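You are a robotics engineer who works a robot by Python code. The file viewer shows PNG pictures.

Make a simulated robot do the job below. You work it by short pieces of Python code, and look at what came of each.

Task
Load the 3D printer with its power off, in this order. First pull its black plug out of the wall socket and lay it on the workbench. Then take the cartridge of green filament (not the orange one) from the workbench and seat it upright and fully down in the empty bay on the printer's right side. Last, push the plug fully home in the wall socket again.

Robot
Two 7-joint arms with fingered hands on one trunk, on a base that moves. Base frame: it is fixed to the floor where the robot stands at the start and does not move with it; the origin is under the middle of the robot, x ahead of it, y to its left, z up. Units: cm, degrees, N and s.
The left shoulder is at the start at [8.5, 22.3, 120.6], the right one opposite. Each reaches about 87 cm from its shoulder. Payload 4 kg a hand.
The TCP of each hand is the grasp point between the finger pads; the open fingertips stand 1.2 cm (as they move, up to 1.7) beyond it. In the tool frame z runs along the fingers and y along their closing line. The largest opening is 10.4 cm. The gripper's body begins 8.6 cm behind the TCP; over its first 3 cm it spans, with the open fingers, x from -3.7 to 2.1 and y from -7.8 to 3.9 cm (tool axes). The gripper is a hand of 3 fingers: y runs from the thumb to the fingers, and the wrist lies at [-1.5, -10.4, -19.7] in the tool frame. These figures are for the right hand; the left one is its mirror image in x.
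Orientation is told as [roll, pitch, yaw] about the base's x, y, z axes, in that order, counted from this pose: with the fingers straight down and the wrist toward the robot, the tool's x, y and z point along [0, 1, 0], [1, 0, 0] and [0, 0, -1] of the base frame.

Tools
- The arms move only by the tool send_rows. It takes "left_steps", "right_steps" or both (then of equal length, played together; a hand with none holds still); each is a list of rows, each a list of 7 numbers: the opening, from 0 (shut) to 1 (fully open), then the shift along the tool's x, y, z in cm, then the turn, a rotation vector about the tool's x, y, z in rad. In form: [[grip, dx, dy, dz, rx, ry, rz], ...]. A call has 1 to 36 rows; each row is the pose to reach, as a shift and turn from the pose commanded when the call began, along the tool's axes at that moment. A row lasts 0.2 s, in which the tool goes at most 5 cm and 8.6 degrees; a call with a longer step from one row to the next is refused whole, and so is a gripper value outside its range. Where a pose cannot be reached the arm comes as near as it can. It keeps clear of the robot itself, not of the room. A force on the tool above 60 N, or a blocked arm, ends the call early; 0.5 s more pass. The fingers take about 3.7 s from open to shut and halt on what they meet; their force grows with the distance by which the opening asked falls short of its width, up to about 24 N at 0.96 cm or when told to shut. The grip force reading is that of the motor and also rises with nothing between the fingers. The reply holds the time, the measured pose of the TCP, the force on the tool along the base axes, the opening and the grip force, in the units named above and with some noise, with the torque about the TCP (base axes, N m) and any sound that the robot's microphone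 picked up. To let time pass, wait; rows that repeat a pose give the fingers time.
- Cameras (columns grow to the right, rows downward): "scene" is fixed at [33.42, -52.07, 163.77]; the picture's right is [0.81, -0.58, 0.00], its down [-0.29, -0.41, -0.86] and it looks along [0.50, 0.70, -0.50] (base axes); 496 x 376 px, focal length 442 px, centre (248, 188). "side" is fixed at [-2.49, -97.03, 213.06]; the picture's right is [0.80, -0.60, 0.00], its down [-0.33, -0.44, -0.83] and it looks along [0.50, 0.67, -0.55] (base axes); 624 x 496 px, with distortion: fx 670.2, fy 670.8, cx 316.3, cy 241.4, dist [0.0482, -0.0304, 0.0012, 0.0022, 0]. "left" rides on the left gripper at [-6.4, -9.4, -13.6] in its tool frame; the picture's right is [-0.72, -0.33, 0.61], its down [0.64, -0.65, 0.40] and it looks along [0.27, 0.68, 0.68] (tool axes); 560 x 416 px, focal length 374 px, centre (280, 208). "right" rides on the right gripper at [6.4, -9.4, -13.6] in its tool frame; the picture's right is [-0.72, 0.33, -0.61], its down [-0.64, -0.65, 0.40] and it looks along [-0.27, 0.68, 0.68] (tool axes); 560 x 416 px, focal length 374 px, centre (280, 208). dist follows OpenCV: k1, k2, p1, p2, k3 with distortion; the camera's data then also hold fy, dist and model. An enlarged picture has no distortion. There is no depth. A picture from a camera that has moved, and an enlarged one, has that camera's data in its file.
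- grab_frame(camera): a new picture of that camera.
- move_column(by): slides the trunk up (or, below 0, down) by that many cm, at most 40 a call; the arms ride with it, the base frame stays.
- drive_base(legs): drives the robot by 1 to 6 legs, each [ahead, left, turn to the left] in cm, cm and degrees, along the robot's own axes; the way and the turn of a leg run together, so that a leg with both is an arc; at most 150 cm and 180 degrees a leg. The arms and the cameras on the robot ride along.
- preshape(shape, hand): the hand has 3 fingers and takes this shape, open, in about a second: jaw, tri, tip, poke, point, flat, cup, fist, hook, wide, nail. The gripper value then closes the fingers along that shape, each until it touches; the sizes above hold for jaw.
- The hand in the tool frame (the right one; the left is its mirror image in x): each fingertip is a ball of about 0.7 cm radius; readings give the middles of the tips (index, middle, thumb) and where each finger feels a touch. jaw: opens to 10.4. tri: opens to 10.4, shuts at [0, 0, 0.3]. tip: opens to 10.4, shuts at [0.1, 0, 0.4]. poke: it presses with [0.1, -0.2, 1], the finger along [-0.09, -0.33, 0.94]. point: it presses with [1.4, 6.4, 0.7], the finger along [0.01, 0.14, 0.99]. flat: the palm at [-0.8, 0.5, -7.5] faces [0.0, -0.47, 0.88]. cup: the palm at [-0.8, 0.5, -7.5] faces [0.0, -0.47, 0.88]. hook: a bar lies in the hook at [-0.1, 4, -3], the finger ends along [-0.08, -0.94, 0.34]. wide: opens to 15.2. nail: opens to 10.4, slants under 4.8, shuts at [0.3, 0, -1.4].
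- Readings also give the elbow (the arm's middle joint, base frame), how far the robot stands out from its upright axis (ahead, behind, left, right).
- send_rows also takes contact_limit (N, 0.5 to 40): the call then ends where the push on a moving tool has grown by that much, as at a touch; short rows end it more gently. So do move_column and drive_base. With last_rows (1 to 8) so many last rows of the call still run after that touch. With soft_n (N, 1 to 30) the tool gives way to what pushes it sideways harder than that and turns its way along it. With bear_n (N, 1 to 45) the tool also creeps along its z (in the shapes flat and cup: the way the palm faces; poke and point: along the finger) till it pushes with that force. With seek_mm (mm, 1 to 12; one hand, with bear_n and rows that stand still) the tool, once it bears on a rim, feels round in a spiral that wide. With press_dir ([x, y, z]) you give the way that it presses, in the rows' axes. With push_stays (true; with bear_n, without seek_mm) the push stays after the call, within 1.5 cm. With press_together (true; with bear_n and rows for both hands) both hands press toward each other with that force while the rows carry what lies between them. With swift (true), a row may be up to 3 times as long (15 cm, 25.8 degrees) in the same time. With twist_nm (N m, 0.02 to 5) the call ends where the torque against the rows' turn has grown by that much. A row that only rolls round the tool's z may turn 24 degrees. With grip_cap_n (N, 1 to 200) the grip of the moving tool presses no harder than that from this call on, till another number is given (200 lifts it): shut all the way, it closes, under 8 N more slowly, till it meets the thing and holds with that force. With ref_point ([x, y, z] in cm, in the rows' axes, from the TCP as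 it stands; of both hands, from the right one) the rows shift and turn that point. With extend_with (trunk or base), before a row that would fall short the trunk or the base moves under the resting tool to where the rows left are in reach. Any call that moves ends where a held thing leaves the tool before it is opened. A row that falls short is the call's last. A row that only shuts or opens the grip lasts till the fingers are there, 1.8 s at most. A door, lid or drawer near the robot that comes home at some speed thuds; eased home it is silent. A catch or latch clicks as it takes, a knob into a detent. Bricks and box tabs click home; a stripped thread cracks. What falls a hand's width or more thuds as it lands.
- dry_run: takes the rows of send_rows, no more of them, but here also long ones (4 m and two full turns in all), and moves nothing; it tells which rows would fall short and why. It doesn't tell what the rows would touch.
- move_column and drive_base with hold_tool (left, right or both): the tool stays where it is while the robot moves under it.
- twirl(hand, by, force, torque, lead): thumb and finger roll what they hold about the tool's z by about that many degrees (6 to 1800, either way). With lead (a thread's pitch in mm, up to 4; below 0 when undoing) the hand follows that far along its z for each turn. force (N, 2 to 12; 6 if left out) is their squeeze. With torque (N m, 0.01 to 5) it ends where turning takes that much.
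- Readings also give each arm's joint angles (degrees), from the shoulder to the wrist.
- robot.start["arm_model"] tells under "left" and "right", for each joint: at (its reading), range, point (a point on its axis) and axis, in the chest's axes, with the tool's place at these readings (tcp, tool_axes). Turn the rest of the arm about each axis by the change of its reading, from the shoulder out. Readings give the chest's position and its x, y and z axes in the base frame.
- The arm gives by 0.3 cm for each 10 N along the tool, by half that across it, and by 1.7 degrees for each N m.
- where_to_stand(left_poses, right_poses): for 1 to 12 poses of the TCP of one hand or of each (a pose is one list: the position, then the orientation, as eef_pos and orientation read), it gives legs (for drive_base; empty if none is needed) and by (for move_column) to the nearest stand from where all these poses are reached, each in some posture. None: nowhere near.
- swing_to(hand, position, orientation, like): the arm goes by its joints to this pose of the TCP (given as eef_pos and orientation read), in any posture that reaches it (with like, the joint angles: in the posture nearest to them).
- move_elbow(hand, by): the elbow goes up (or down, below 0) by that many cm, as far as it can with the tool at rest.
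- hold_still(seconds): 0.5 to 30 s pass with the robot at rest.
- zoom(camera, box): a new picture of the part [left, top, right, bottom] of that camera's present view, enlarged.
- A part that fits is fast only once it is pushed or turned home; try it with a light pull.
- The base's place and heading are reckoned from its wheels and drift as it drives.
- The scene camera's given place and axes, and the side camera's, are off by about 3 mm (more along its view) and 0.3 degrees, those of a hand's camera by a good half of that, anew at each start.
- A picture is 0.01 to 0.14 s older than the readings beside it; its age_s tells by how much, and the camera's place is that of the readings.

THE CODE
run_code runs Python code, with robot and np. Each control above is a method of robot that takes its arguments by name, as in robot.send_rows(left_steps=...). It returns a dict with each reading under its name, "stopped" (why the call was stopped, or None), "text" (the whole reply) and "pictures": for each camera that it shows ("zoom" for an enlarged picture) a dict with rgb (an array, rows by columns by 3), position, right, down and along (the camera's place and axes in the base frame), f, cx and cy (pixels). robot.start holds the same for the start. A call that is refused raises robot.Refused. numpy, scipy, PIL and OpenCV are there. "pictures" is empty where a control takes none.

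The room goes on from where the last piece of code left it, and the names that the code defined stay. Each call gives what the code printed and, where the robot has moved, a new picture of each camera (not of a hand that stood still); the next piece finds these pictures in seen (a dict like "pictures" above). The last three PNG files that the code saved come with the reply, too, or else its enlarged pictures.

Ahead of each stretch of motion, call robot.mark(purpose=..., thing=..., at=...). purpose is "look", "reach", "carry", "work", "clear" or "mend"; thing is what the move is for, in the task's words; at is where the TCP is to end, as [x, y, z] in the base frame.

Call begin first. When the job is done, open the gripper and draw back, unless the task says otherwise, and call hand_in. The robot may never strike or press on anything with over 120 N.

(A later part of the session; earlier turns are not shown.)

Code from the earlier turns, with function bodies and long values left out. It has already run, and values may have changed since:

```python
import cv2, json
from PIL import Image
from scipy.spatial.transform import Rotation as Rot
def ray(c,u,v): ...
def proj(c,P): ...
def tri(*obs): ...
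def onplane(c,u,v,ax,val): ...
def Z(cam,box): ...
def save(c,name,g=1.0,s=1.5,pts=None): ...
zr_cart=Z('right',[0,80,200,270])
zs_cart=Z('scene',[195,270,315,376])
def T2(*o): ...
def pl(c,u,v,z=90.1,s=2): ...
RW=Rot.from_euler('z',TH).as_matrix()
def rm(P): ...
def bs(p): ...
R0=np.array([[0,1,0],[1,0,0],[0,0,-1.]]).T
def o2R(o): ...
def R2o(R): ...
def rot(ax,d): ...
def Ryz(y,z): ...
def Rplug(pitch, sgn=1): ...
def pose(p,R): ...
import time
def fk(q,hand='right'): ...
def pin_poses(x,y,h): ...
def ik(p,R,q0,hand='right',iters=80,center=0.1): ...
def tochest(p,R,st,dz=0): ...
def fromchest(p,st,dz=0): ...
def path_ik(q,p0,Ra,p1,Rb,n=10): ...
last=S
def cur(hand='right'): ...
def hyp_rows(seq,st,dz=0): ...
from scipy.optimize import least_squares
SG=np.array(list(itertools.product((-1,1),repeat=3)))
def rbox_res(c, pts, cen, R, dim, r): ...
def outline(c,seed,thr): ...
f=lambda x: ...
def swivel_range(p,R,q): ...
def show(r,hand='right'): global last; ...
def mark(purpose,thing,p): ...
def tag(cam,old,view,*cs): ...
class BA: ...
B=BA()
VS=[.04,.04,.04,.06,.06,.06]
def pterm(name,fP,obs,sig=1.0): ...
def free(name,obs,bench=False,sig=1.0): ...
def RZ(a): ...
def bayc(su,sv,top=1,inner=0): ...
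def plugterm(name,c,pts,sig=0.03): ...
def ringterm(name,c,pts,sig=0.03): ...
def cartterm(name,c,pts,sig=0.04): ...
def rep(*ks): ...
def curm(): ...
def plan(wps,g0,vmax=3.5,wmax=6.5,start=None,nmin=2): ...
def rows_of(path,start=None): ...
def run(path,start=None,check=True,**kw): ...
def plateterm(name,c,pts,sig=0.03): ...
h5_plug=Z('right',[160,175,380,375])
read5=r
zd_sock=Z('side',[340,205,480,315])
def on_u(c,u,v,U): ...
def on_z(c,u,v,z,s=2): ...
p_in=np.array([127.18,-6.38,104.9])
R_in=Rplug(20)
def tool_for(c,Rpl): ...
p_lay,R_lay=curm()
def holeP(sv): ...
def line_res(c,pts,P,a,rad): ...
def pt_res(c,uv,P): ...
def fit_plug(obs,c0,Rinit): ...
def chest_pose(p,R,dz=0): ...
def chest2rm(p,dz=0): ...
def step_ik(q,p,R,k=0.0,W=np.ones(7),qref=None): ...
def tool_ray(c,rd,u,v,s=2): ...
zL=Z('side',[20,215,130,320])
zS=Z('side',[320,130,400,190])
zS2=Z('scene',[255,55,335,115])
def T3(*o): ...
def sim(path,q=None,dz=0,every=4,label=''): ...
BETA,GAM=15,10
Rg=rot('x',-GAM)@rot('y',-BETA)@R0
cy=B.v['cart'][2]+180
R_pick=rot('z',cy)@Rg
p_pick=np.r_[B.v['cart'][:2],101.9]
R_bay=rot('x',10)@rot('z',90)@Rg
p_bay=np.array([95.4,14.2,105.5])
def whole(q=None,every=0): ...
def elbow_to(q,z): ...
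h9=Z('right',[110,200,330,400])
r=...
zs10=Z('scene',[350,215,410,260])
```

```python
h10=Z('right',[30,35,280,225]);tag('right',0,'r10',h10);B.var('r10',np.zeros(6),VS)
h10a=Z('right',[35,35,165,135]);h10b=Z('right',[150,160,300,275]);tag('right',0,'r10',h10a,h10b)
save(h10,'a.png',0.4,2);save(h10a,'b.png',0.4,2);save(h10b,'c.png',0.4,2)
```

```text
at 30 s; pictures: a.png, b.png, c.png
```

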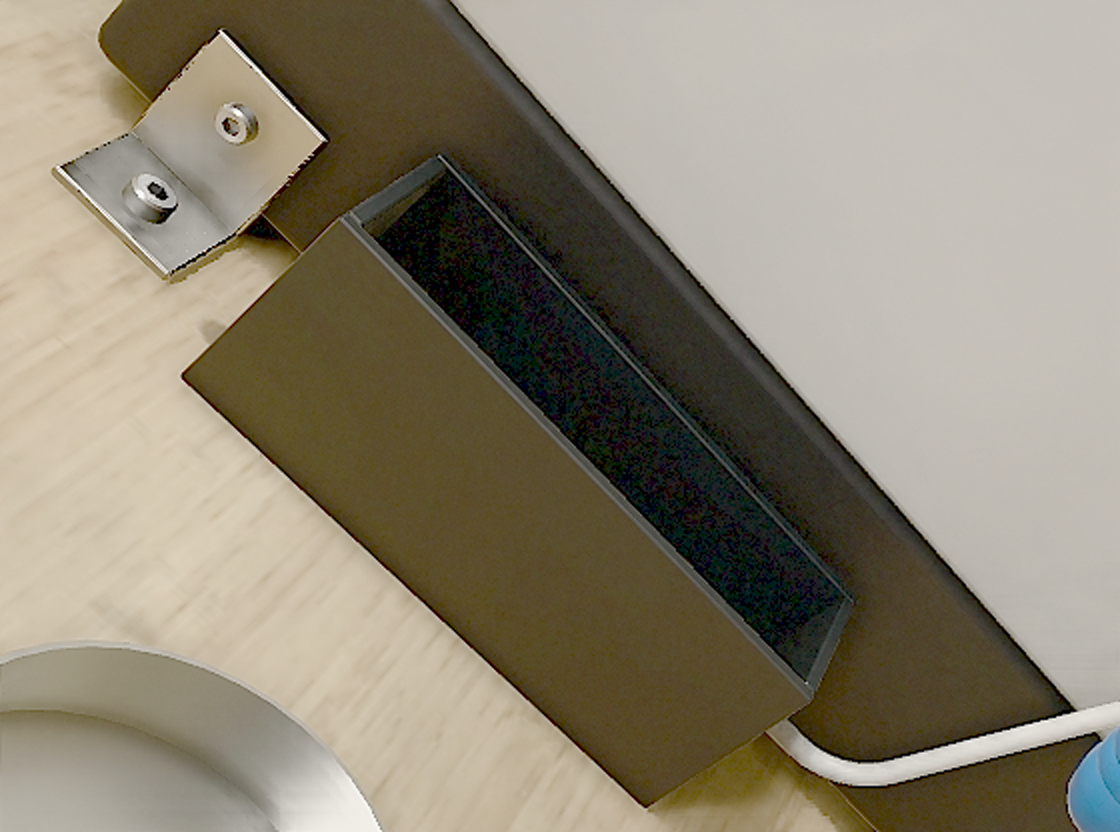

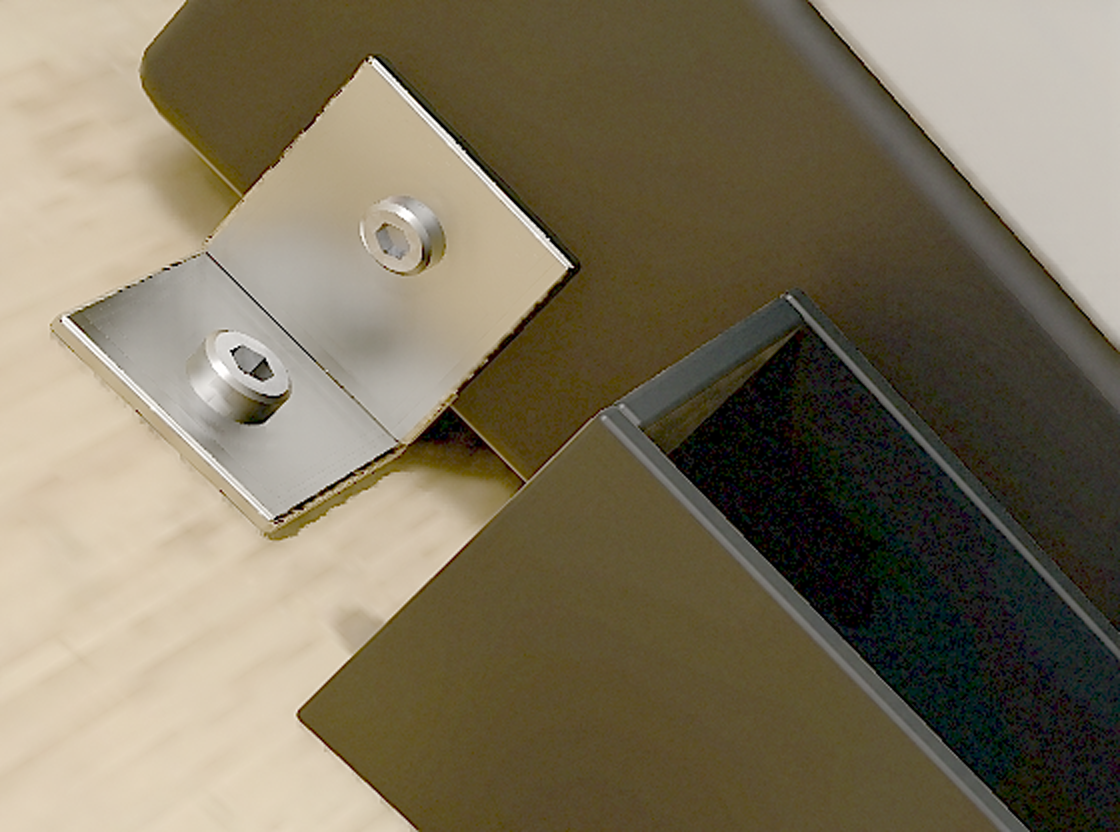

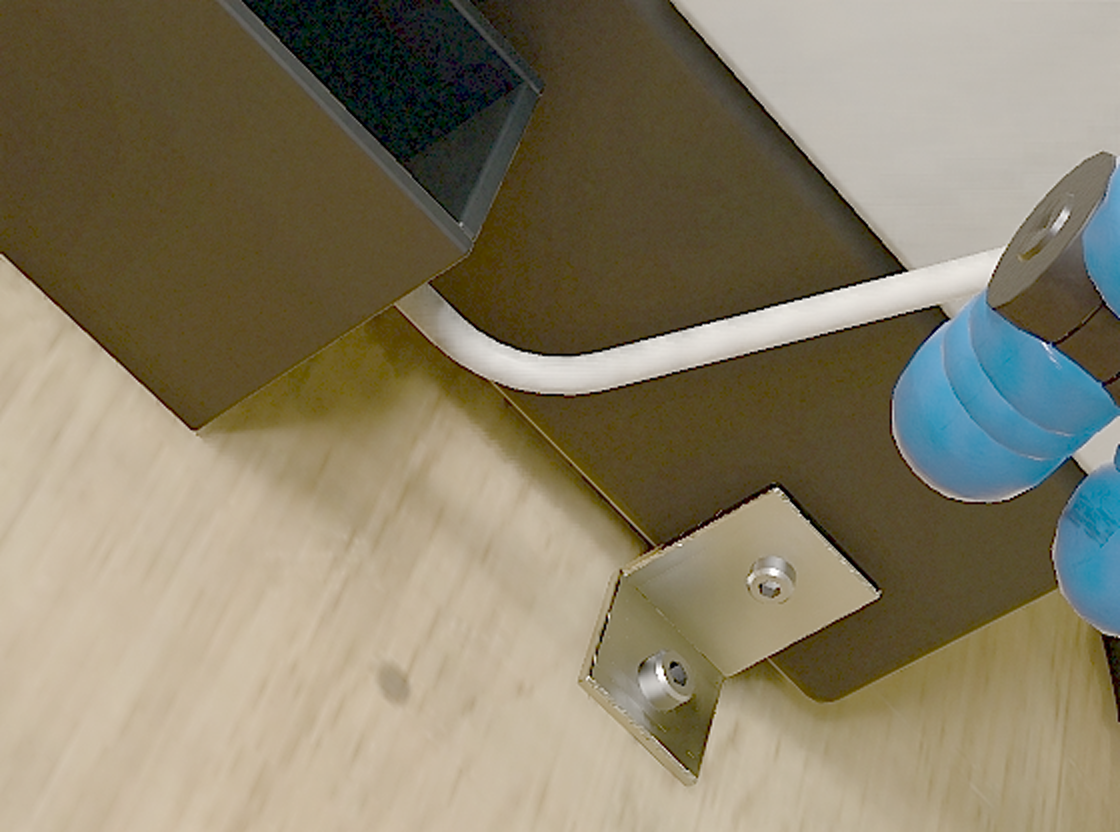

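```python
BO2={(1,-1,1,0):[(h10b,469,254)],(-1,-1,1,0):[(h10a,599,413)],(1,1,1,0):[(h10b,544,88)],(-1,1,1,0):[(h10a,796,287)],
(1,-1,0,0):[(h10b,195,432)],(-1,-1,0,0):[(h10a,295,714)],(1,-1,1,1):[(h10b,460,223)],(-1,-1,1,1):[(h10a,642,429)],(1,1,1,1):[(h10b,523,82)],(-1,1,1,1):[(h10a,803,321)]}
for k,o in BO2.items(): pterm('bayB%d%d%d%d'%k,bayc(*k),o,1.3)
def more(name,obs,bench=False,sig=1.2,k='B'): pterm(name+k,(lambda V:np.r_[V[name],V['zb']]) if bench else (lambda V:V[name]),obs,sig)
more('screw',[(h10b,677,674)]);more('screw2',[(h10b,770,587)]);more('screw3',[(h10a,250,363)]);more('knot',[(h10b,393,681)],True,2)
B.solve();rep('right','odo','psi','zb','bay','plug','cart','cdim','r10')
p_pick=np.r_[B.v['cart'][:2],101.9];R_pick=rot('z',B.v['cart'][2]+180)@Rg
path=plan([([82,-8.5,109],rot('z',138)@Rg,0.72),(p_pick+[1.0,0,5.5],R_pick,0.72)],0.72);sim(path,every=3)
print(robot.dry_run(right_steps=rows_of(path))['text'])
```

```text
{'bay1-110': 0.6, 'bay-1-110': 0.9, 'bay1110': 0.6, 'bay-1110': 1.0, 'bay1-100': 0.7, 'bay-1-100': 0.7, 'bay1-111': 0.9, 'bay-1-111': 0.6, 'bay1111': 0.6, 'bay-1111': 0.5, 'screw': 0.6, 'screw2': 0.4, 'screw3': 0.9, 'brt1': 0.4, 'brt2': 0.3, 'knot': 0.5, 'd1': 0.2, 'd2': 0.1, 'd3': 0.2, 'd4': 0.4, 'E1': 0.1, 'E2': 0.2, 'knot2': 0.5, 'k0': 0.2, 'k1': 0.2, 'k2': 0.1, 'k3': 0.2, 'k4': 0.1, 'knot3': 0.3, 'pl_s': 0.8, 'pl_d': 0.7, 'pl_1': 0.6, 'rg_s': 0.8, 'rg_d': 0.5, 'rg_1': 0.5, 'ca_s': 0.6, 'ca_d': 0.4, 'ca_r': 1.2, 'pl_2': 0.8, 'rg_2': 0.6, 'pt_2': 0.6, 'pt_1': 0.5, 'pt_s': 0.8, 'pt_d': 0.5, 'tipA': 0.3, 'tipB': 1.0, 'pl_3': 1.0, 'rg_3': 0.9, 'pt_3': 1.0, 'rg_5': 0.9, 'pt_5': 0.9, 'tipC': 0.2, 'tipD': 0.9, 'relief': 0.3, 'holeL': 0.5, 'holeR': 0.4, 'rg_6': 1.1, 'pt_6': 0.4, 'bayB1-110': 0.3, 'bayB-1-110': 0.4, 'bayB1110': 0.9, 'bayB-1110': 0.5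, 'bayB1-100': 0.3, 'bayB-1-100': 0.4, 'bayB1-111': 0.4, 'bayB-1-111': 0.5, 'bayB1111': 0.7, 'bayB-1111': 0.5, 'screwB': 0.3, 'screw2B': 0.3, 'screw3B': 0.7, 'knotB': 0.3}
right [-0.07 -0.1  -0.09 -0.04 -0.07 -0.  ] +- [0.05 0.05 0.06 0.08 0.07 0.06]
odo [ 0.36 -0.54  0.18] +- [0.21 0.18 0.14]
psi [-0.08] +- [0.12]
zb [89.96] +- [0.09]
bay [95.41 16.24 95.89 14.14  4.86  0.36] +- [0.06 0.12 0.08 0.05 0.03 0.01]
plug [127.44  -6.45 105.01] +- [0.06 0.06 0.04]
cart [ 66.58 -11.59  -6.13] +- [0.11 0.13 0.19]
cdim [ 3.77 13.13 13.58  0.75] +- [0.05 0.06 0.07 0.07]
r10 [-0.01 -0.01  0.01  0.04 -0.   -0.05] +- [0.03 0.04 0.04 0.05 0.05 0.06]
 2 [-11. 105.   8. 107. 126. -32. -40.] tcp [ 96.  -7. 109.] el [ 87. -52. 128.] wr [ 97. -22. 125.] minz 128.2
 5 [ -6.  98.   9. 111. 131. -46. -54.] tcp [ 90.  -7. 109.] el [ 88. -53. 125.] wr [ 95. -22. 125.] minz 124.6
 8 [  3.  95.   4. 115. 136. -56. -64.] tcp [ 83.  -8. 109.] el [ 88. -52. 123.] wr [ 93. -20. 125.] minz 122.8
 11 [ 15.  90.  -5. 120. 137. -65. -70.] tcp [ 76. -10. 109.] el [ 89. -49. 121.] wr [ 89. -18. 125.] minz 120.6
 14 [ 25.  82. -14. 127. 135. -71. -71.] tcp [ 69. -11. 108.] el [ 90. -46. 118.] wr [ 83. -15. 124.] minz 117.6
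 15 [ 27.  81. -16. 128. 135. -72. -71.] tcp [ 68. -12. 107.] el [ 90. -45. 117.] wr [ 83. -15. 124.] minz 117.1
every row is in reach
right fingertips at the last pose, as now bent (base frame): [[64.3, -3.3, 108.1], [64.2, -1.6, 108.4], [72.9, -2.0, 106.1]]
at 30 s; pictures: scene, side
```

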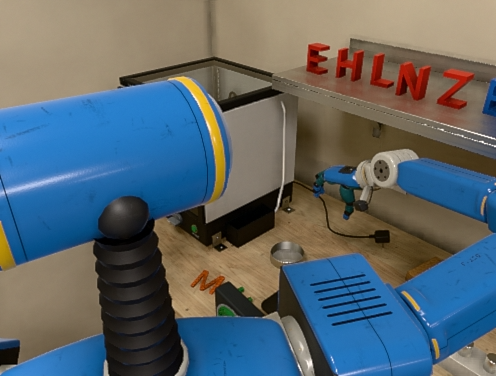

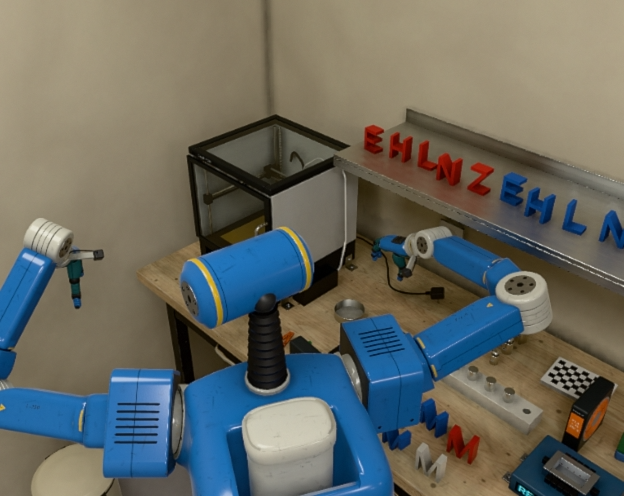

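```python
mark('reach','cartridge of green filament',p_pick)
path=plan([([90,-7.5,107.3],rot('z',108)@Rg,0.72),(p_pick+[1.0,0,5.8],R_pick,0.72)],0.72);sim(path,every=4)
r=run(path)
h11=Z('right',[0,100,420,416]);tag('right',0,'r11',h11);B.var('r11',np.zeros(6),VS)
save(h11,'a.png',0.55,2)
```

```text
3 [-12.  94.  15. 115. 112. -41. -34.] tcp [ 91.  -7. 107.] el [ 87. -54. 122.] wr [ 94. -22. 124.] minz 122.4
 7 [ -5.  88.  13. 121. 123. -54. -52.] tcp [ 82.  -9. 107.] el [ 88. -53. 119.] wr [ 90. -21. 124.] minz 119.2
 11 [ 11.  84.  -0. 126. 130. -65. -63.] tcp [ 73. -10. 107.] el [ 89. -50. 117.] wr [ 86. -18. 124.] minz 117.5
 15 [ 26.  77. -12. 127. 132. -75. -68.] tcp [ 68. -12. 108.] el [ 90. -44. 115.] wr [ 83. -15. 124.] minz 115.1
stopped: None | t 33.5 | pos [ 67.66 -11.46 107.79] ori [-10.5 -14.6 176.7] | F [-0.27  0.24 -0.4 ] M [ 0.03 -0.02 -0.01] | w 7.43 gf 0.1
   q [38.5, 92.7, -32.1, 128.3, 144.9, -64.7, -81.4] elbow [ 89.93 -46.01 123.88] chest [ 35.55 -34.28 120.05] tips [[0.64, 4.39, 0.38], [-1.14, 4.4, 0.45], [-0.17, -4.48, 0.3]]
    {"right joints allow a turn about the tool's z of": [50.0, -150.0]}
at 34 s; pictures: scene, right, side, a.png
```

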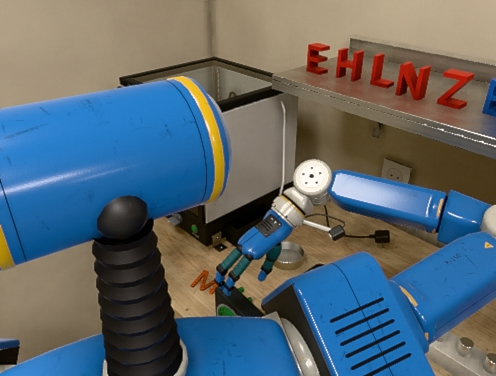

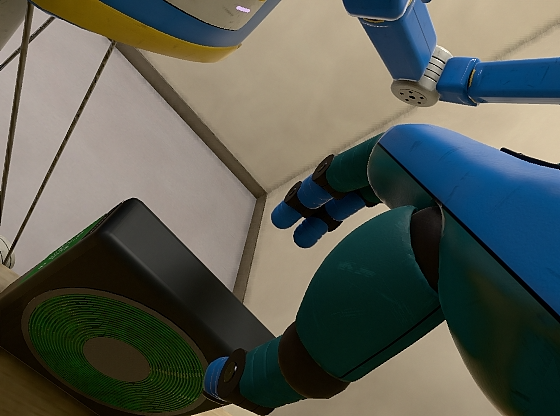

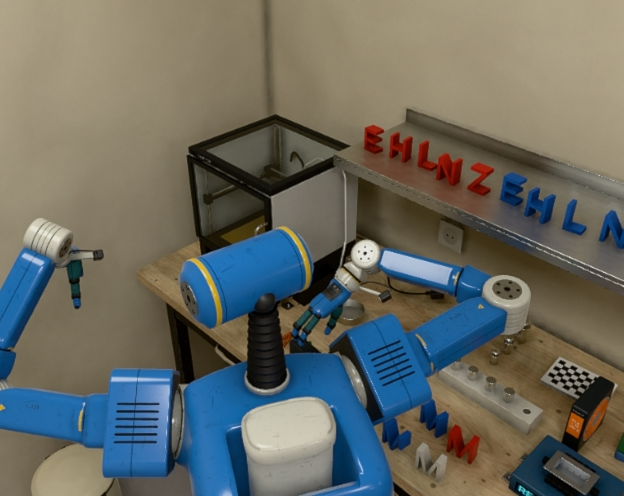

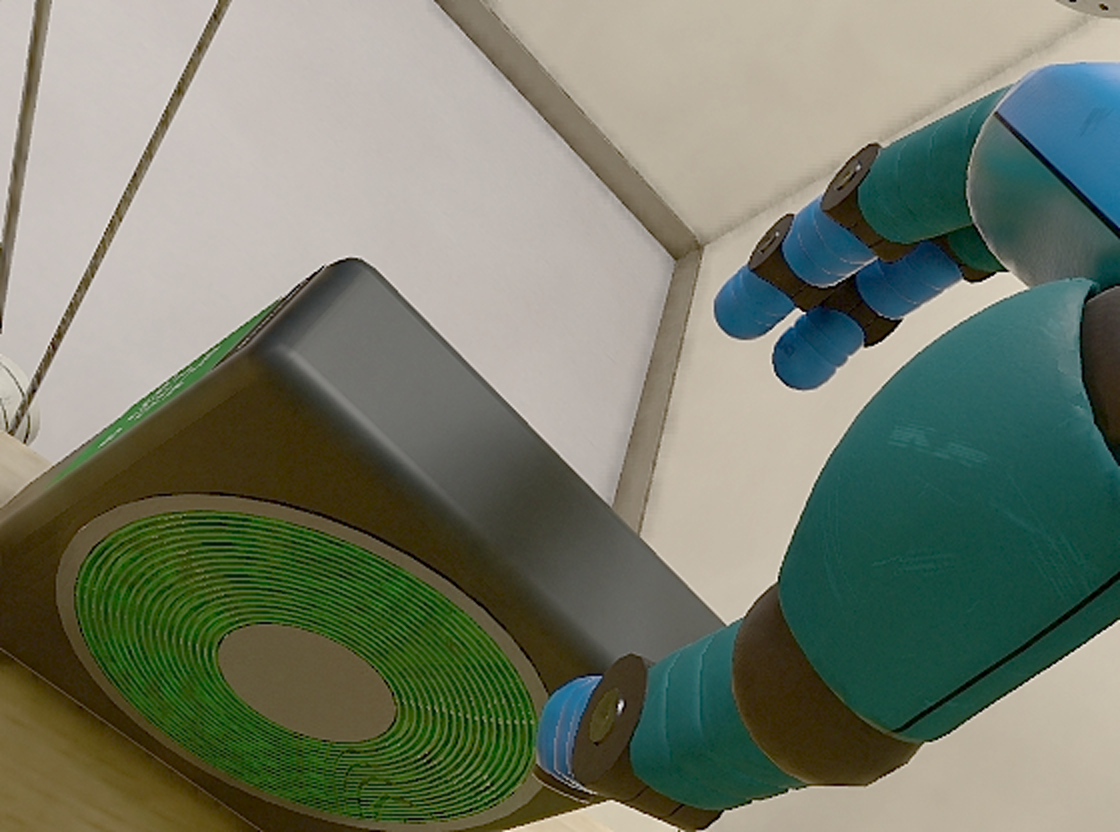

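```python
cartterm('ca_11',h11,[(10,512),(60,463),(200,354),(310,277),(350,258),(380,274),(520,410),(715,612),(15,660),(130,742),(250,826)],0.03)
B.var('cring',[0.9,2.0,5.6,0.05],[2,1,1,0.05])
def circ_res(c,pts,cen,n,rad):
    out=[];cen=bs(cen);n=bs(n)
    for u,v in pts:
        o,d=ray(c,u/2,v/2);P=o+d*((cen-o)@n)/(d@n);out.append(np.linalg.norm(P-cen)-rad)
    return np.array(out)
def cringterm(name,c,side,which,pts,sig=0.04):
    def t(V):
        Q=RZ(V['cart'][2]);cen=np.r_[V['cart'][:2],V['zb']+V['cdim'][2]/2+V['cring'][0]]+Q[:,0]*side*(V['cdim'][0]/2+V['cring'][3])
        return circ_res(B.cam(c,V),pts,cen,Q[:,0],V['cring'][which])/sig
    B.terms[name]=t
cringterm('hub11',h11,1,1,[(218,660),(275,622),(350,648),(395,705),(340,741),(262,717)])
cringterm('out11',h11,1,2,[(56,590),(100,515),(195,493),(380,540),(500,625),(130,725),(280,810)])
cringterm('hubS',zs_cart,-1,1,[(297,392),(314,365),(360,405),(383,475),(366,502),(320,460)])
cringterm('outS',zs_cart,-1,2,[(223,305),(262,240),(370,320),(445,460),(464,560),(424,627),(320,548)])
cringterm('hubR',zr_cart,-1,1,[(67,468),(96,446),(190,490),(241,565),(215,583),(120,542)])
cringterm('outR',zr_cart,-1,2,[(10,302),(150,360),(320,510),(394,640),(325,695),(150,636),(20,545)])
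B.solve(False);rep('right','psi','zb','bay','plug','cart','cdim','cring')
print({k:np.round(B.terms[k](B.v),1) for k in ('ca_11','hub11','out11','hubS','outS','hubR','outR','ca_s','ca_r')})
```

```text
right [-0.08 -0.13  0.01 -0.06 -0.06  0.1 ] +- [0.04 0.05 0.04 0.07 0.07 0.05]
psi [-0.2] +- [0.1]
zb [90.02] +- [0.08]
bay [95.45 16.26 95.93 14.11  4.85  0.36] +- [0.05 0.1  0.07 0.04 0.03 0.01]
plug [127.49  -6.38 104.98] +- [0.06 0.05 0.03]
cart [ 66.6  -11.46  -5.71] +- [0.06 0.06 0.12]
cdim [ 3.71 12.99 13.57  0.67] +- [0.05 0.05 0.06 0.05]
cring [0.22 2.01 5.62 0.12] +- [0.04 0.01 0.02 0.03]
{'ca_11': array([-6.1, -1.2,  2.5,  0.3,  0.4, -0.6,  2.4, -0.2,  0. ,  0.9,  1.1]), 'hub11': array([-1. ,  1.5,  1.2, -0.6, -2.7, -0.5]), 'out11': array([-2.3, -1. , -0. , -0.5, -1.2,  2.3,  1.5]), 'hubS': array([-0.5, -0.3,  5.4,  0.3, -0.5,  2.8]), 'outS': array([ 0.4,  0.4,  4.1,  3.2, -1.5, -1. ,  2.1]), 'hubR': array([-0.5, -1.3,  0.5, -0.2, -1.5,  1.5]), 'outR': array([ 0.4, -0.4, -8. , -0.2, -0.8, -1.7,  2.9]), 'ca_s': array([-1. , -1.3, -1. , -1.5, -1.7, -0.8, -0.5, -0.5,  0.4, -0. , -0.1,  0.6, -0.6,  0. ]), 'ca_r': array([-0.3,  0.5,  3.5,  0.1,  0.4,  3.4, -0.1,  0.8, -1.7, -5.4])}
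at 34 s; pictures: none, as the robot has not moved
```

```python
from scipy.ndimage import map_coordinates, gaussian_filter1d
def chan(c,kind):
    im=(c['rgb'].astype(np.float32)/255)**0.5
    if kind=='green': return (im[...,1]-im[...,0])[...,None]
    return im
def snap(c,uv,nrm,kind='rgb',w=4,thr=0.01,sign=0):
    im=chan(c,kind);H,W=im.shape[:2];out=[];ts=np.arange(-w-2,w+2.01,0.25)
    for p,n in zip(uv,nrm):
        if not(w+4<p[0]<W-w-4 and w+4<p[1]<H-w-4):continue
        tg=np.array([-n[1],n[0]]);G=p-0.5+ts[:,None,None]*n+np.arange(-2,2.1)[None,:,None]*tg
        pr=np.stack([map_coordinates(im[...,k],[G[...,1],G[...,0]],order=1).mean(1) for k in range(im.shape[2])],1)
        d=gaussian_filter1d(pr,3,axis=0,order=1)*4
        g=np.linalg.norm(d,axis=1) if not sign else sign*d.sum(1)
        g[:8]=0;g[-8:]=0;i=g.argmax()
        if g[i]>thr and 8<i<len(g)-9: out.append(p+ts[i]*n)
    return np.array(out).reshape(-1,2)
def circle_px(c,cen,n,rad,N=40):
    e1=np.cross(n,[0.1,0.2,1]);e1/=np.linalg.norm(e1);e2=np.cross(n,e1);a=np.linspace(0,2*np.pi,N,endpoint=False)
    f=lambda a,r:proj(c,(cen+r*(np.cos(a)[:,None]*e1+np.sin(a)[:,None]*e2))@RW.T)
    uv=f(a,rad);t=f(a+1e-3,rad)-uv;nr=np.c_[-t[:,1],t[:,0]];nr/=np.linalg.norm(nr,axis=1)[:,None]
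    nr*=np.sign(((f(a,rad*1.01)-uv)*nr).sum(1))[:,None];return uv,nr
SPH=Rot.random(1500,random_state=1).apply([0,0,1.])
def rbox_px(c,cen,R,dim,r,N=60):
    P=(cen+(SG*(np.array(dim)/2-r))@R.T)[:,None,:]+r*SPH[None]
    uv=proj(c,P.reshape(-1,3)@RW.T).astype(np.float32);h=cv2.convexHull(uv)[:,0].astype(float);h=np.r_[h,h[:1]]
    s=np.r_[0,np.cumsum(np.linalg.norm(np.diff(h,axis=0),axis=1))];t=np.linspace(0,s[-1],N,endpoint=False)
    at=lambda t:np.c_[np.interp(t%s[-1],s,h[:,0]),np.interp(t%s[-1],s,h[:,1])]
    p=at(t);d=at(t+1)-at(t-1);nr=np.c_[-d[:,1],d[:,0]];nr/=np.linalg.norm(nr,axis=1)[:,None]
    nr*=np.sign(((p-h.mean(0))*nr).sum(1))[:,None];return p,nr
def draw(c,name,sets,g=0.5):
    im=cv2.resize((255*(c['rgb']/255.)**g).astype(np.uint8),None,fx=2,fy=2,interpolation=cv2.INTER_CUBIC)
    for pts,col in zip(sets,[(255,0,0),(255,255,0),(0,255,255),(255,0,255),(255,255,255)]):
        for u,v in pts:
            if abs(u)<5000 and abs(v)<5000: cv2.circle(im,(int(u*2),int(v*2)),2,col,-1)
    Image.fromarray(im).save(name)
def handmask(c):
    im=c['rgb'].astype(int);m=((im[...,2]>im[...,0]+8)).astype(np.uint8)
    return cv2.dilate(cv2.morphologyEx(m,cv2.MORPH_OPEN,np.ones((5,5),np.uint8)),np.ones((31,31),np.uint8))
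def nohand(c,p):
    m=handmask(c);return np.array([q for q in p if not m[int(q[1]),int(q[0])]]).reshape(-1,2)
for k in ('hub11','out11','hubS','outS','hubR','outR'): B.terms.pop(k)
B.v['cring'][2]=5.2;B.prior['cring'][0][2]=5.2
Q=RZ(B.v['cart'][2]);cc=np.r_[B.v['cart'][:2],B.v['zb']+B.v['cdim'][2]/2]
for nm,c,side,fn,sg in (('11',h11,1,'a.png',0.05),('s',zs_cart,-1,'b.png',0.07),('r',zr_cart,-1,'c.png',0.05)):
    cam=B.cam(c);cen=cc+[0,0,B.v['cring'][0]]+Q[:,0]*side*(B.v['cdim'][0]/2+0.08)
    a=nohand(c,snap(c,*circle_px(cam,cen,Q[:,0],2.0,16),'green',4,0.015,1));b=nohand(c,snap(c,*circle_px(cam,cen,Q[:,0],5.2,28),'green',6,0.015,-1))
    o=nohand(c,snap(c,*rbox_px(cam,cc,Q,B.v['cdim'][:3],B.v['cdim'][3],48),'rgb',5,0.03,1))
    cringterm('hub'+nm,c,side,1,a*2,sg);cringterm('out'+nm,c,side,2,b*2,sg);cartterm('ca_'+nm,c,o*2,sg);draw(c,fn,[a,b,o])
t=time.time();B.solve(False);print(time.time()-t);rep('right','psi','zb','bay','plug','cart','cdim','cring')
print({k:np.round(np.std(B.terms[k](B.v)),1) for k in ('ca_11','hub11','out11','hubs','outs','hubr','outr','ca_s','ca_r')})
```

```text
26.028627634048462
right [-0.09 -0.16 -0.04 -0.13 -0.04  0.08] +- [0.04 0.05 0.04 0.07 0.06 0.05]
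psi [-0.22] +- [0.1]
zb [90.] +- [0.08]
bay [95.43 16.27 95.91 14.12  4.86  0.36] +- [0.05 0.1  0.07 0.04 0.03 0.01]
plug [127.45  -6.42 104.98] +- [0.06 0.05 0.03]
cart [ 66.59 -11.4   -5.81] +- [0.07 0.06 0.15]
cdim [ 3.81 13.07 13.51  0.69] +- [0.06 0.06 0.07 0.07]
cring [0.22 2.05 5.14 0.07] +- [0.05 0.02 0.02 0.03]
numpy/_core/_methods.py:222: RuntimeWarning: Degrees of freedom <= 0 for slice
  ret = _var(a, axis=axis, dtype=dtype, out=out, ddof=ddof,
numpy/_core/_methods.py:180: RuntimeWarning: invalid value encountered in divide
  arrmean = um.true_divide(arrmean, div, out=arrmean,
numpy/_core/_methods.py:214: RuntimeWarning: invalid value encountered in scalar divide
  ret = ret.dtype.type(ret / rcount)
{'ca_11': np.float64(0.3), 'hub11': np.float64(0.9), 'out11': np.float64(0.9), 'hubs': np.float64(nan), 'outs': np.float64(0.2), 'hubr': np.float64(nan), 'outr': np.float64(nan), 'ca_s': np.float64(0.2), 'ca_r': np.float64(0.9)}
at 34 s; pictures: a.png, b.png, c.png
```

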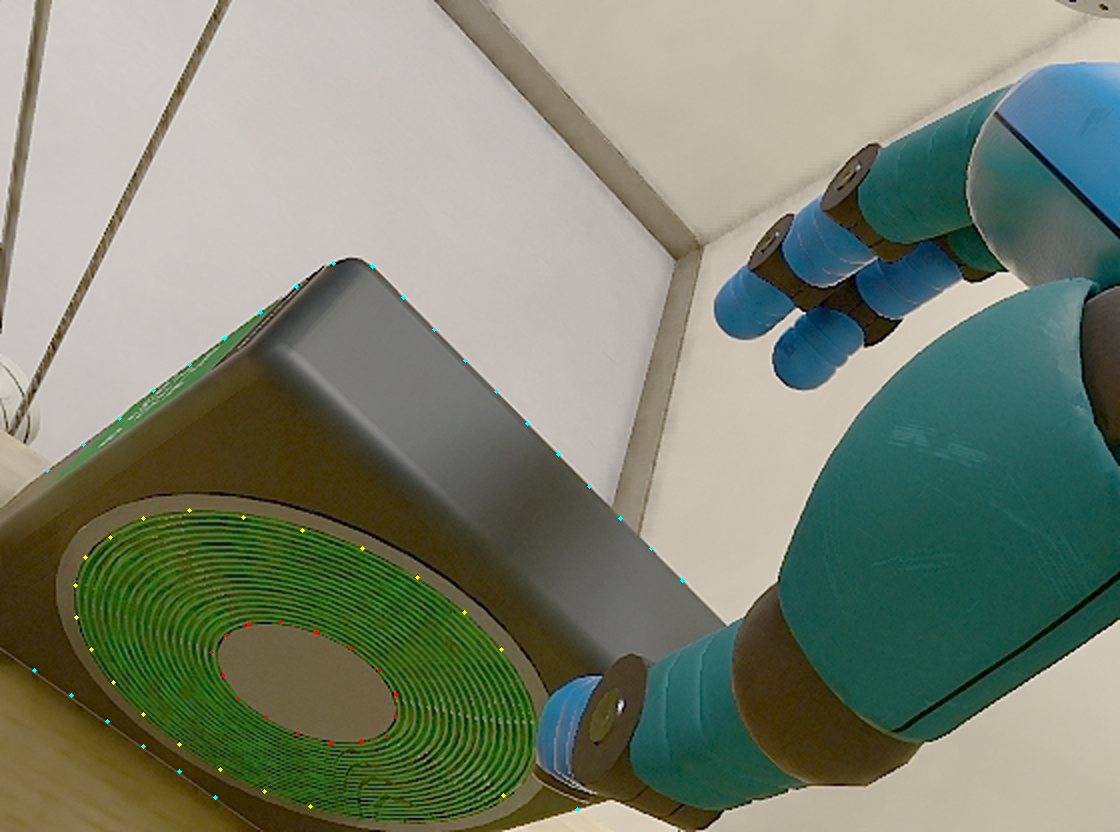

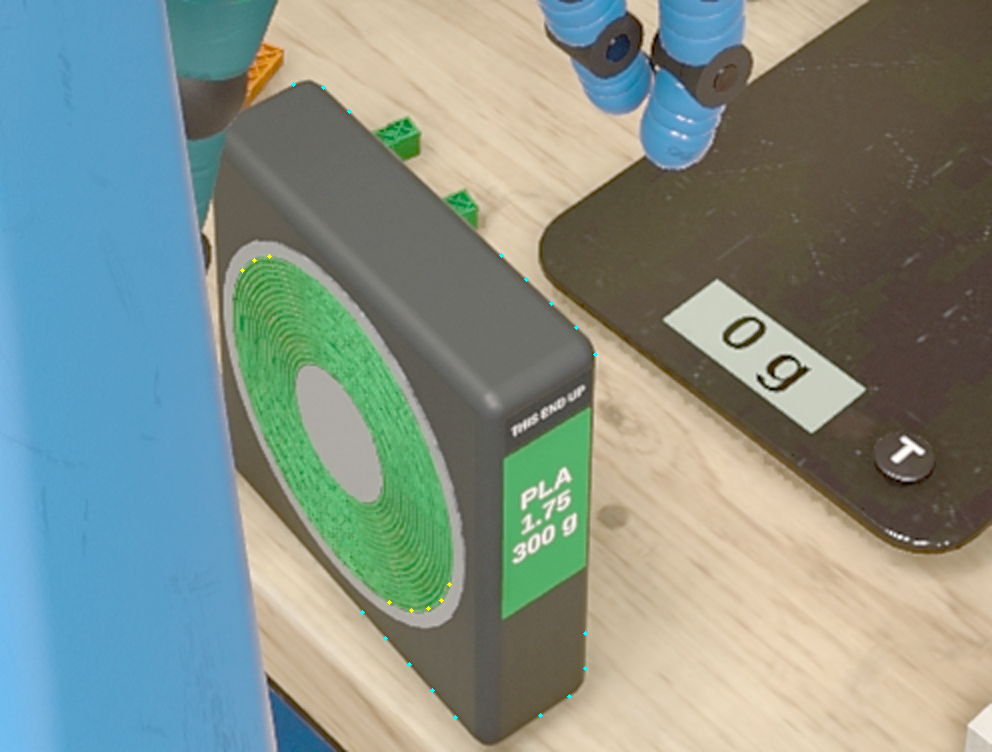

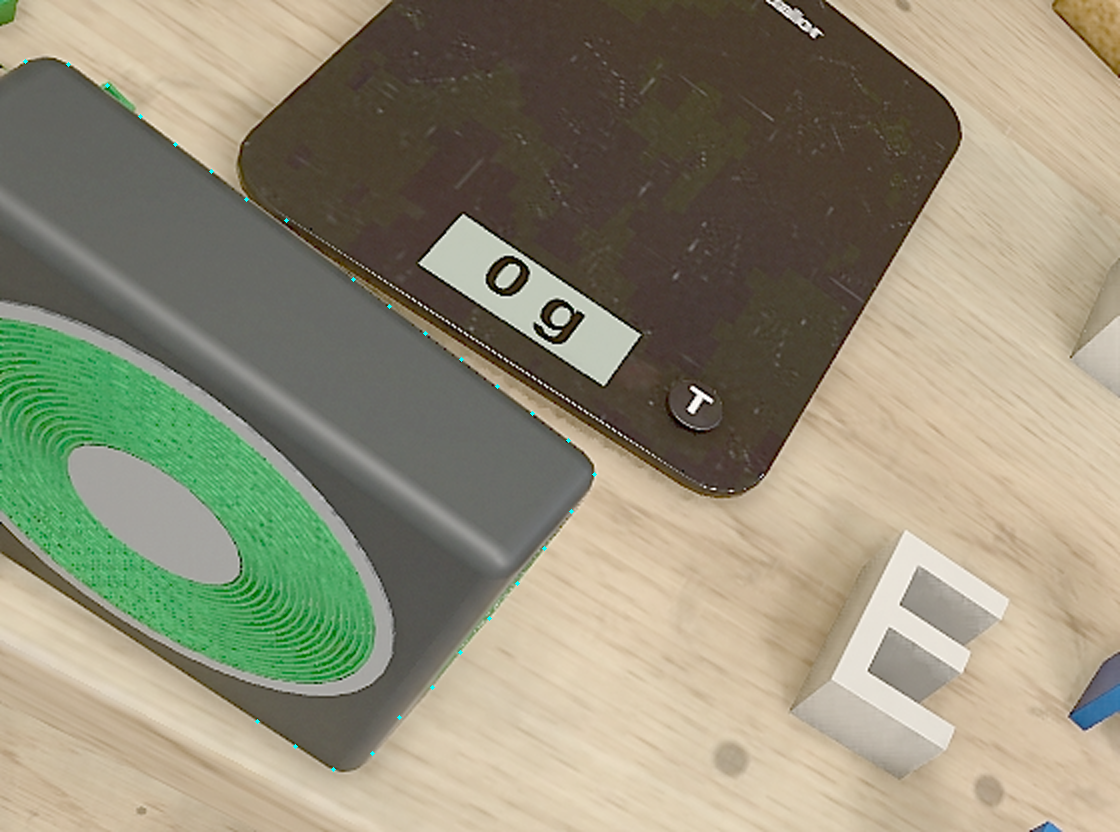

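```python
for k in ('hubs','hubr','outr'): B.terms.pop(k)
R_pick=rot('z',B.v['cart'][2]+180)@Rg
p_pick=np.r_[B.v['cart'][:2],101.4]-R_pick@[-0.15,-0.05,0.38]
mark('reach','cartridge of green filament',p_pick)
r=run(plan([(p_pick+[0.1,0,3],R_pick,0.62),(p_pick,R_pick,0.52)],0.72,vmax=2.0))
if r and r['stopped'] is None and np.linalg.norm(r['right_ft_force'])<3:
    h12=Z('right',[0,100,420,416]);tag('right',0,None,h12);read12=r
    r=robot.send_rows(right_steps=[[0.0,0,0,0,0,0,0]]);show(r)
    h13=Z('right',[0,100,420,416]);tag('right',0,None,h13);read13=r
    save(h12,'a.png',0.55,2);save(h13,'b.png',0.55,2)
```

```text
stopped: None | t 35.6 | pos [ 66.5  -11.95 101.77] ori [ -9.9 -14.9 176.5] | F [0.5  0.74 0.2 ] M [-0.01  0.02 -0.01] | w 5.32 gf 0.1
   q [32.9, 89.2, -36.2, 130.4, 137.4, -59.6, -83.6] elbow [ 89.97 -45.62 121.09] chest [ 35.55 -34.27 120.05] tips [[0.57, 3.47, 0.4], [-1.05, 3.39, 0.41], [0.01, -3.44, 0.33]]
    {"right joints allow a turn about the tool's z of": [40.0, -150.0]}
stopped: None | t 37.3 | pos [ 66.68 -11.88 101.82] ori [ -9.8 -14.7 176.4] | F [ 0.26 -1.05 -0.6 ] M [-0.01 -0.11 -0.03] | w 3.06 gf 24.1
   q [32.9, 89.2, -36.2, 130.4, 137.3, -59.7, -83.5] elbow [ 89.97 -45.62 121.09] chest [ 35.56 -34.28 120.05] tips [[0.51, 2.2, 0.38], [-1.15, 2.27, 0.42], [0.01, -2.61, 0.28]]
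    {'left_mean force': [-0.04, 0.0, -0.1], 'right_mean force': [-0.12, -0.15, 0.24], 'right_touch': [[0.54, 1.87, 0.26], [-1.07, 1.83, 0.25], [0.04, -2.05, 0.39]], "right joints allow a turn about the tool's z of": [40.0, -150.0]}
at 37 s; pictures: scene, right, side, a.png, b.png
```

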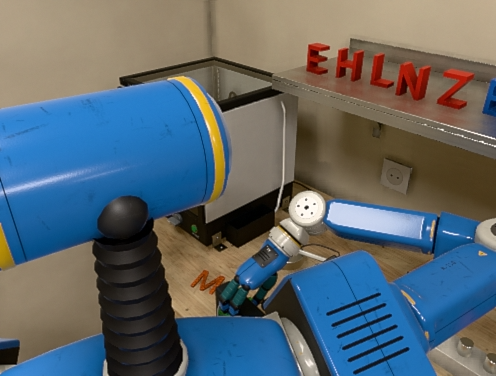

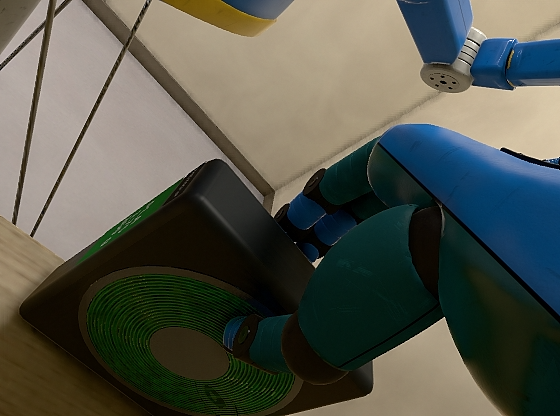

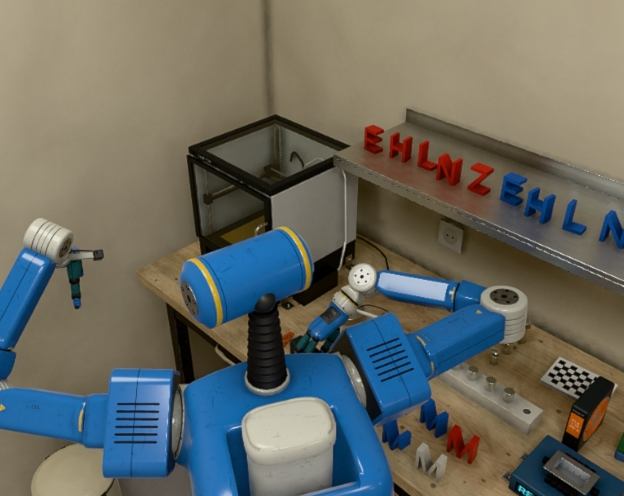

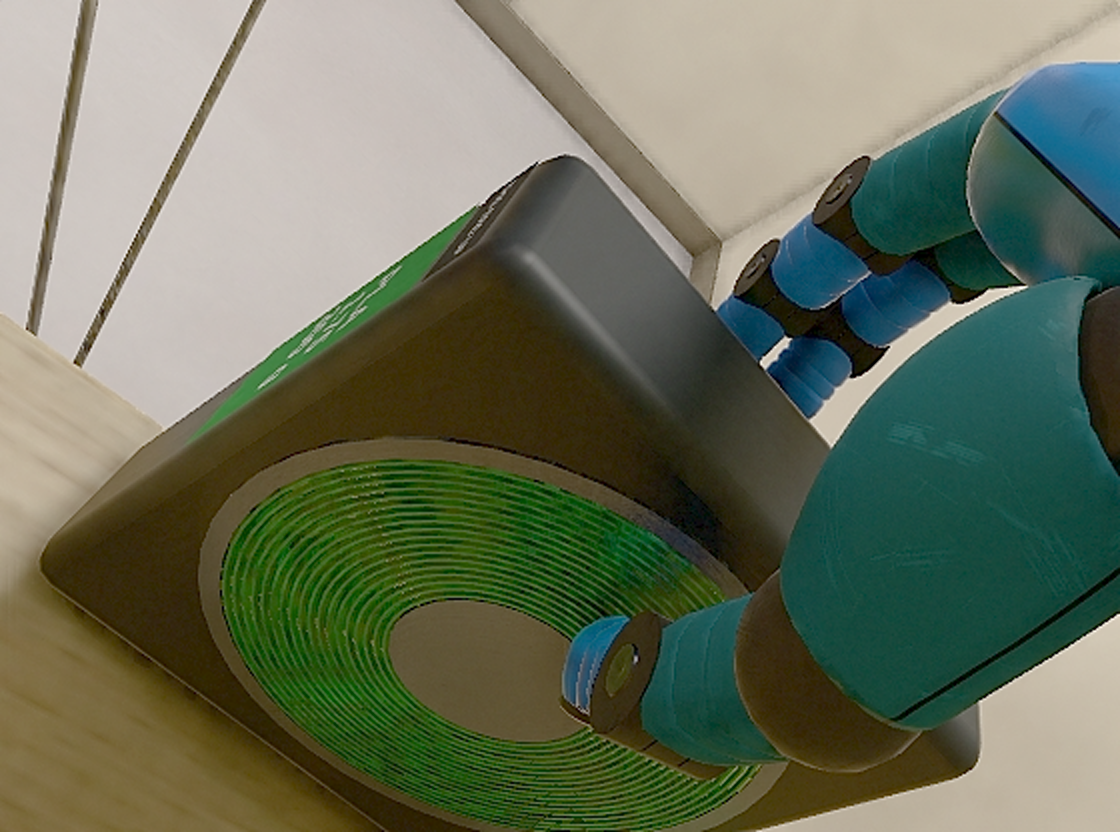

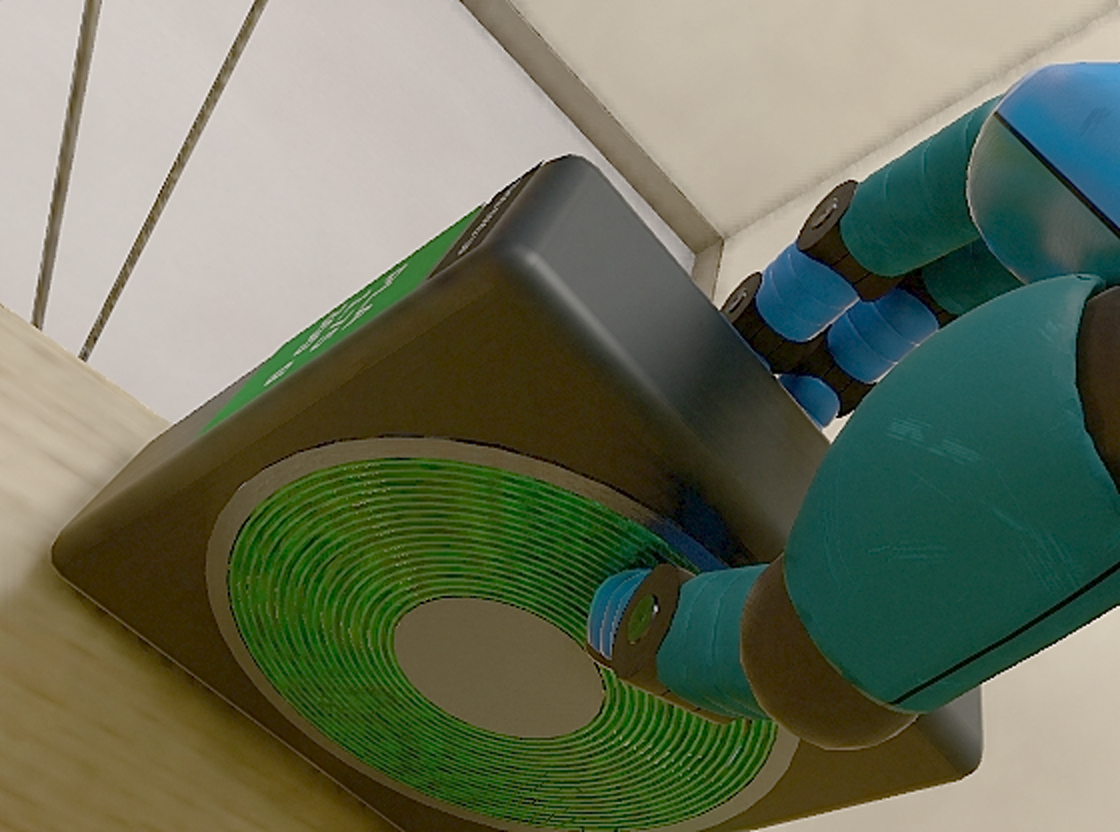

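```python
def cart_edges(c,cen,Q,side=1,w=5,hand=True):
    cam=B.cam(c);rc=cen+Q@[side*(B.v['cdim'][0]/2+B.v['cring'][3]),0,B.v['cring'][0]];nh=(lambda p:nohand(c,p)) if hand else (lambda p:p)
    a=nh(snap(c,*circle_px(cam,rc,Q[:,0],B.v['cring'][1],20),'green',w,0.015,1));b=nh(snap(c,*circle_px(cam,rc,Q[:,0],B.v['cring'][2],36),'green',w,0.015,-1))
    o=nh(snap(c,*rbox_px(cam,cen,Q,B.v['cdim'][:3],B.v['cdim'][3],80),'rgb',w,0.025,1));return a,b,o
tag('right',0,'r12',h12);B.var('r12',np.zeros(6),VS)
Q=RZ(B.v['cart'][2]);cc=np.r_[B.v['cart'][:2],B.v['zb']+B.v['cdim'][2]/2]
a,b,o=cart_edges(h12,cc,Q);cringterm('hub12',h12,1,1,a*2,.06);cringterm('out12',h12,1,2,b*2,.06);cartterm('ca_12',h12,o*2,.05)
B.solve(False);rep('right','psi','zb','bay','plug','cart','cdim','cring','r12')
def fit_cart(cs,cen,Q,ws=(14,7,4),name='a.png'):
    for w in ws:
        E=[cart_edges(c,cen,Q,1,w) for c in cs]
        def f(x):
            R=Rot.from_rotvec(x[3:]).as_matrix()@Q;out=[]
            for c,(a,b,o) in zip(cs,E):
                cam=B.cam(c);rc=x[:3]+R@[B.v['cdim'][0]/2+B.v['cring'][3],0,B.v['cring'][0]]
                out+=[circ_res(cam,a*2,rc,R[:,0],B.v['cring'][1])*.6,circ_res(cam,b*2,rc,R[:,0],B.v['cring'][2])*.6]
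                if len(o): out.append(rbox_res(cam,o,x[:3],R,B.v['cdim'][:3],B.v['cdim'][3]))
            return np.concatenate(out)
        s=least_squares(f,np.r_[cen,0,0,0],loss='cauchy',f_scale=0.01*w);cen=s.x[:3];Q=Rot.from_rotvec(s.x[3:]).as_matrix()@Q
    sd_=np.sqrt(np.diag(np.linalg.pinv(s.jac.T@s.jac)))*0.03
    print('n',len(s.fun),'mad',np.median(np.abs(s.fun)).round(3),'sd',sd_[:3],np.degrees(sd_[3:]));draw(cs[0],name,E[0]);return cen,Q
def rdp(rd): return rm(rd['right_eef_pos']),RW.T@o2R(rd['right_orientation'])
Q=RZ(B.v['cart'][2]);cc=np.r_[B.v['cart'][:2],B.v['zb']+B.v['cdim'][2]/2]
c13,Q13=fit_cart([h13],cc,Q);print(c13,Rot.from_matrix(Q13).as_euler('xyz',degrees=True))
p,R=curm();cart_t=R.T@(c13-p);cart_R=R.T@Q13;print(cart_t)
mark('carry','cartridge of green filament',[95.2,14.3,105.5])
r=run(plan([(p+[0.3,0,3],R,0),(p+[2.5,1,7.5],R,0)],0,vmax=2.0))
h14=Z('right',[0,100,420,416]);tag('right',0,None,h14)
p,R=curm();c14,Q14=fit_cart([h14],p+R@cart_t,R@cart_R)
print('in hand',R.T@(c14-p),np.degrees(Rot.from_matrix(R.T@Q14@cart_R.T).as_rotvec()))
```

```text
right [-0.1  -0.16 -0.03 -0.11 -0.02  0.09] +- [0.04 0.04 0.04 0.07 0.06 0.04]
psi [-0.2] +- [0.09]
zb [90.01] +- [0.07]
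bay [95.44 16.25 95.92 14.11  4.86  0.36] +- [0.05 0.09 0.06 0.04 0.03 0.01]
plug [127.45  -6.41 104.98] +- [0.06 0.05 0.03]
cart [ 66.64 -11.4   -5.92] +- [0.05 0.05 0.1 ]
cdim [ 3.8  13.08 13.45  0.65] +- [0.05 0.05 0.06 0.05]
cring [0.2  2.04 5.13 0.05] +- [0.04 0.01 0.02 0.03]
r12 [ 0.01 -0.03  0.02  0.04  0.02  0.02] +- [0.03 0.03 0.03 0.06 0.05 0.05]
n 91 mad 0.012 sd [0.01 0.01 0.02] [0.1  0.09 0.1 ]
[ 66.67 -11.44  96.86] [ 0.02  0.91 -6.12]
[ 0.39 -1.22  4.81]
stopped: None | t 39.1 | pos [ 69.31 -10.96 109.44] ori [ -9.9 -15.1 176.5] | F [ 0.23 -0.54 -4.3 ] M [-0.   -0.01 -0.02] | w 2.92 gf 24.2
   q [40.2, 92.3, -31.1, 124.7, 146.7, -68.6, -81.0] elbow [ 90.03 -45.63 124.08] chest [ 35.7  -34.21 119.89] tips [[0.66, 2.19, 0.3], [-1.08, 2.18, 0.32], [0.01, -2.61, 0.28]]
    {'right_touch': [[0.62, 1.79, 0.32], [-1.16, 1.89, 0.32], [0.05, -2.25, 0.47]], "right joints allow a turn about the tool's z of": [60.0, -140.0]}
n 94 mad 0.014 sd [0.01 0.01 0.01] [0.07 0.08 0.09]
in hand [ 0.54 -1.13  5.04] [-1.03  1.25 -0.16]
at 39 s; pictures: scene, right, side, a.png
```

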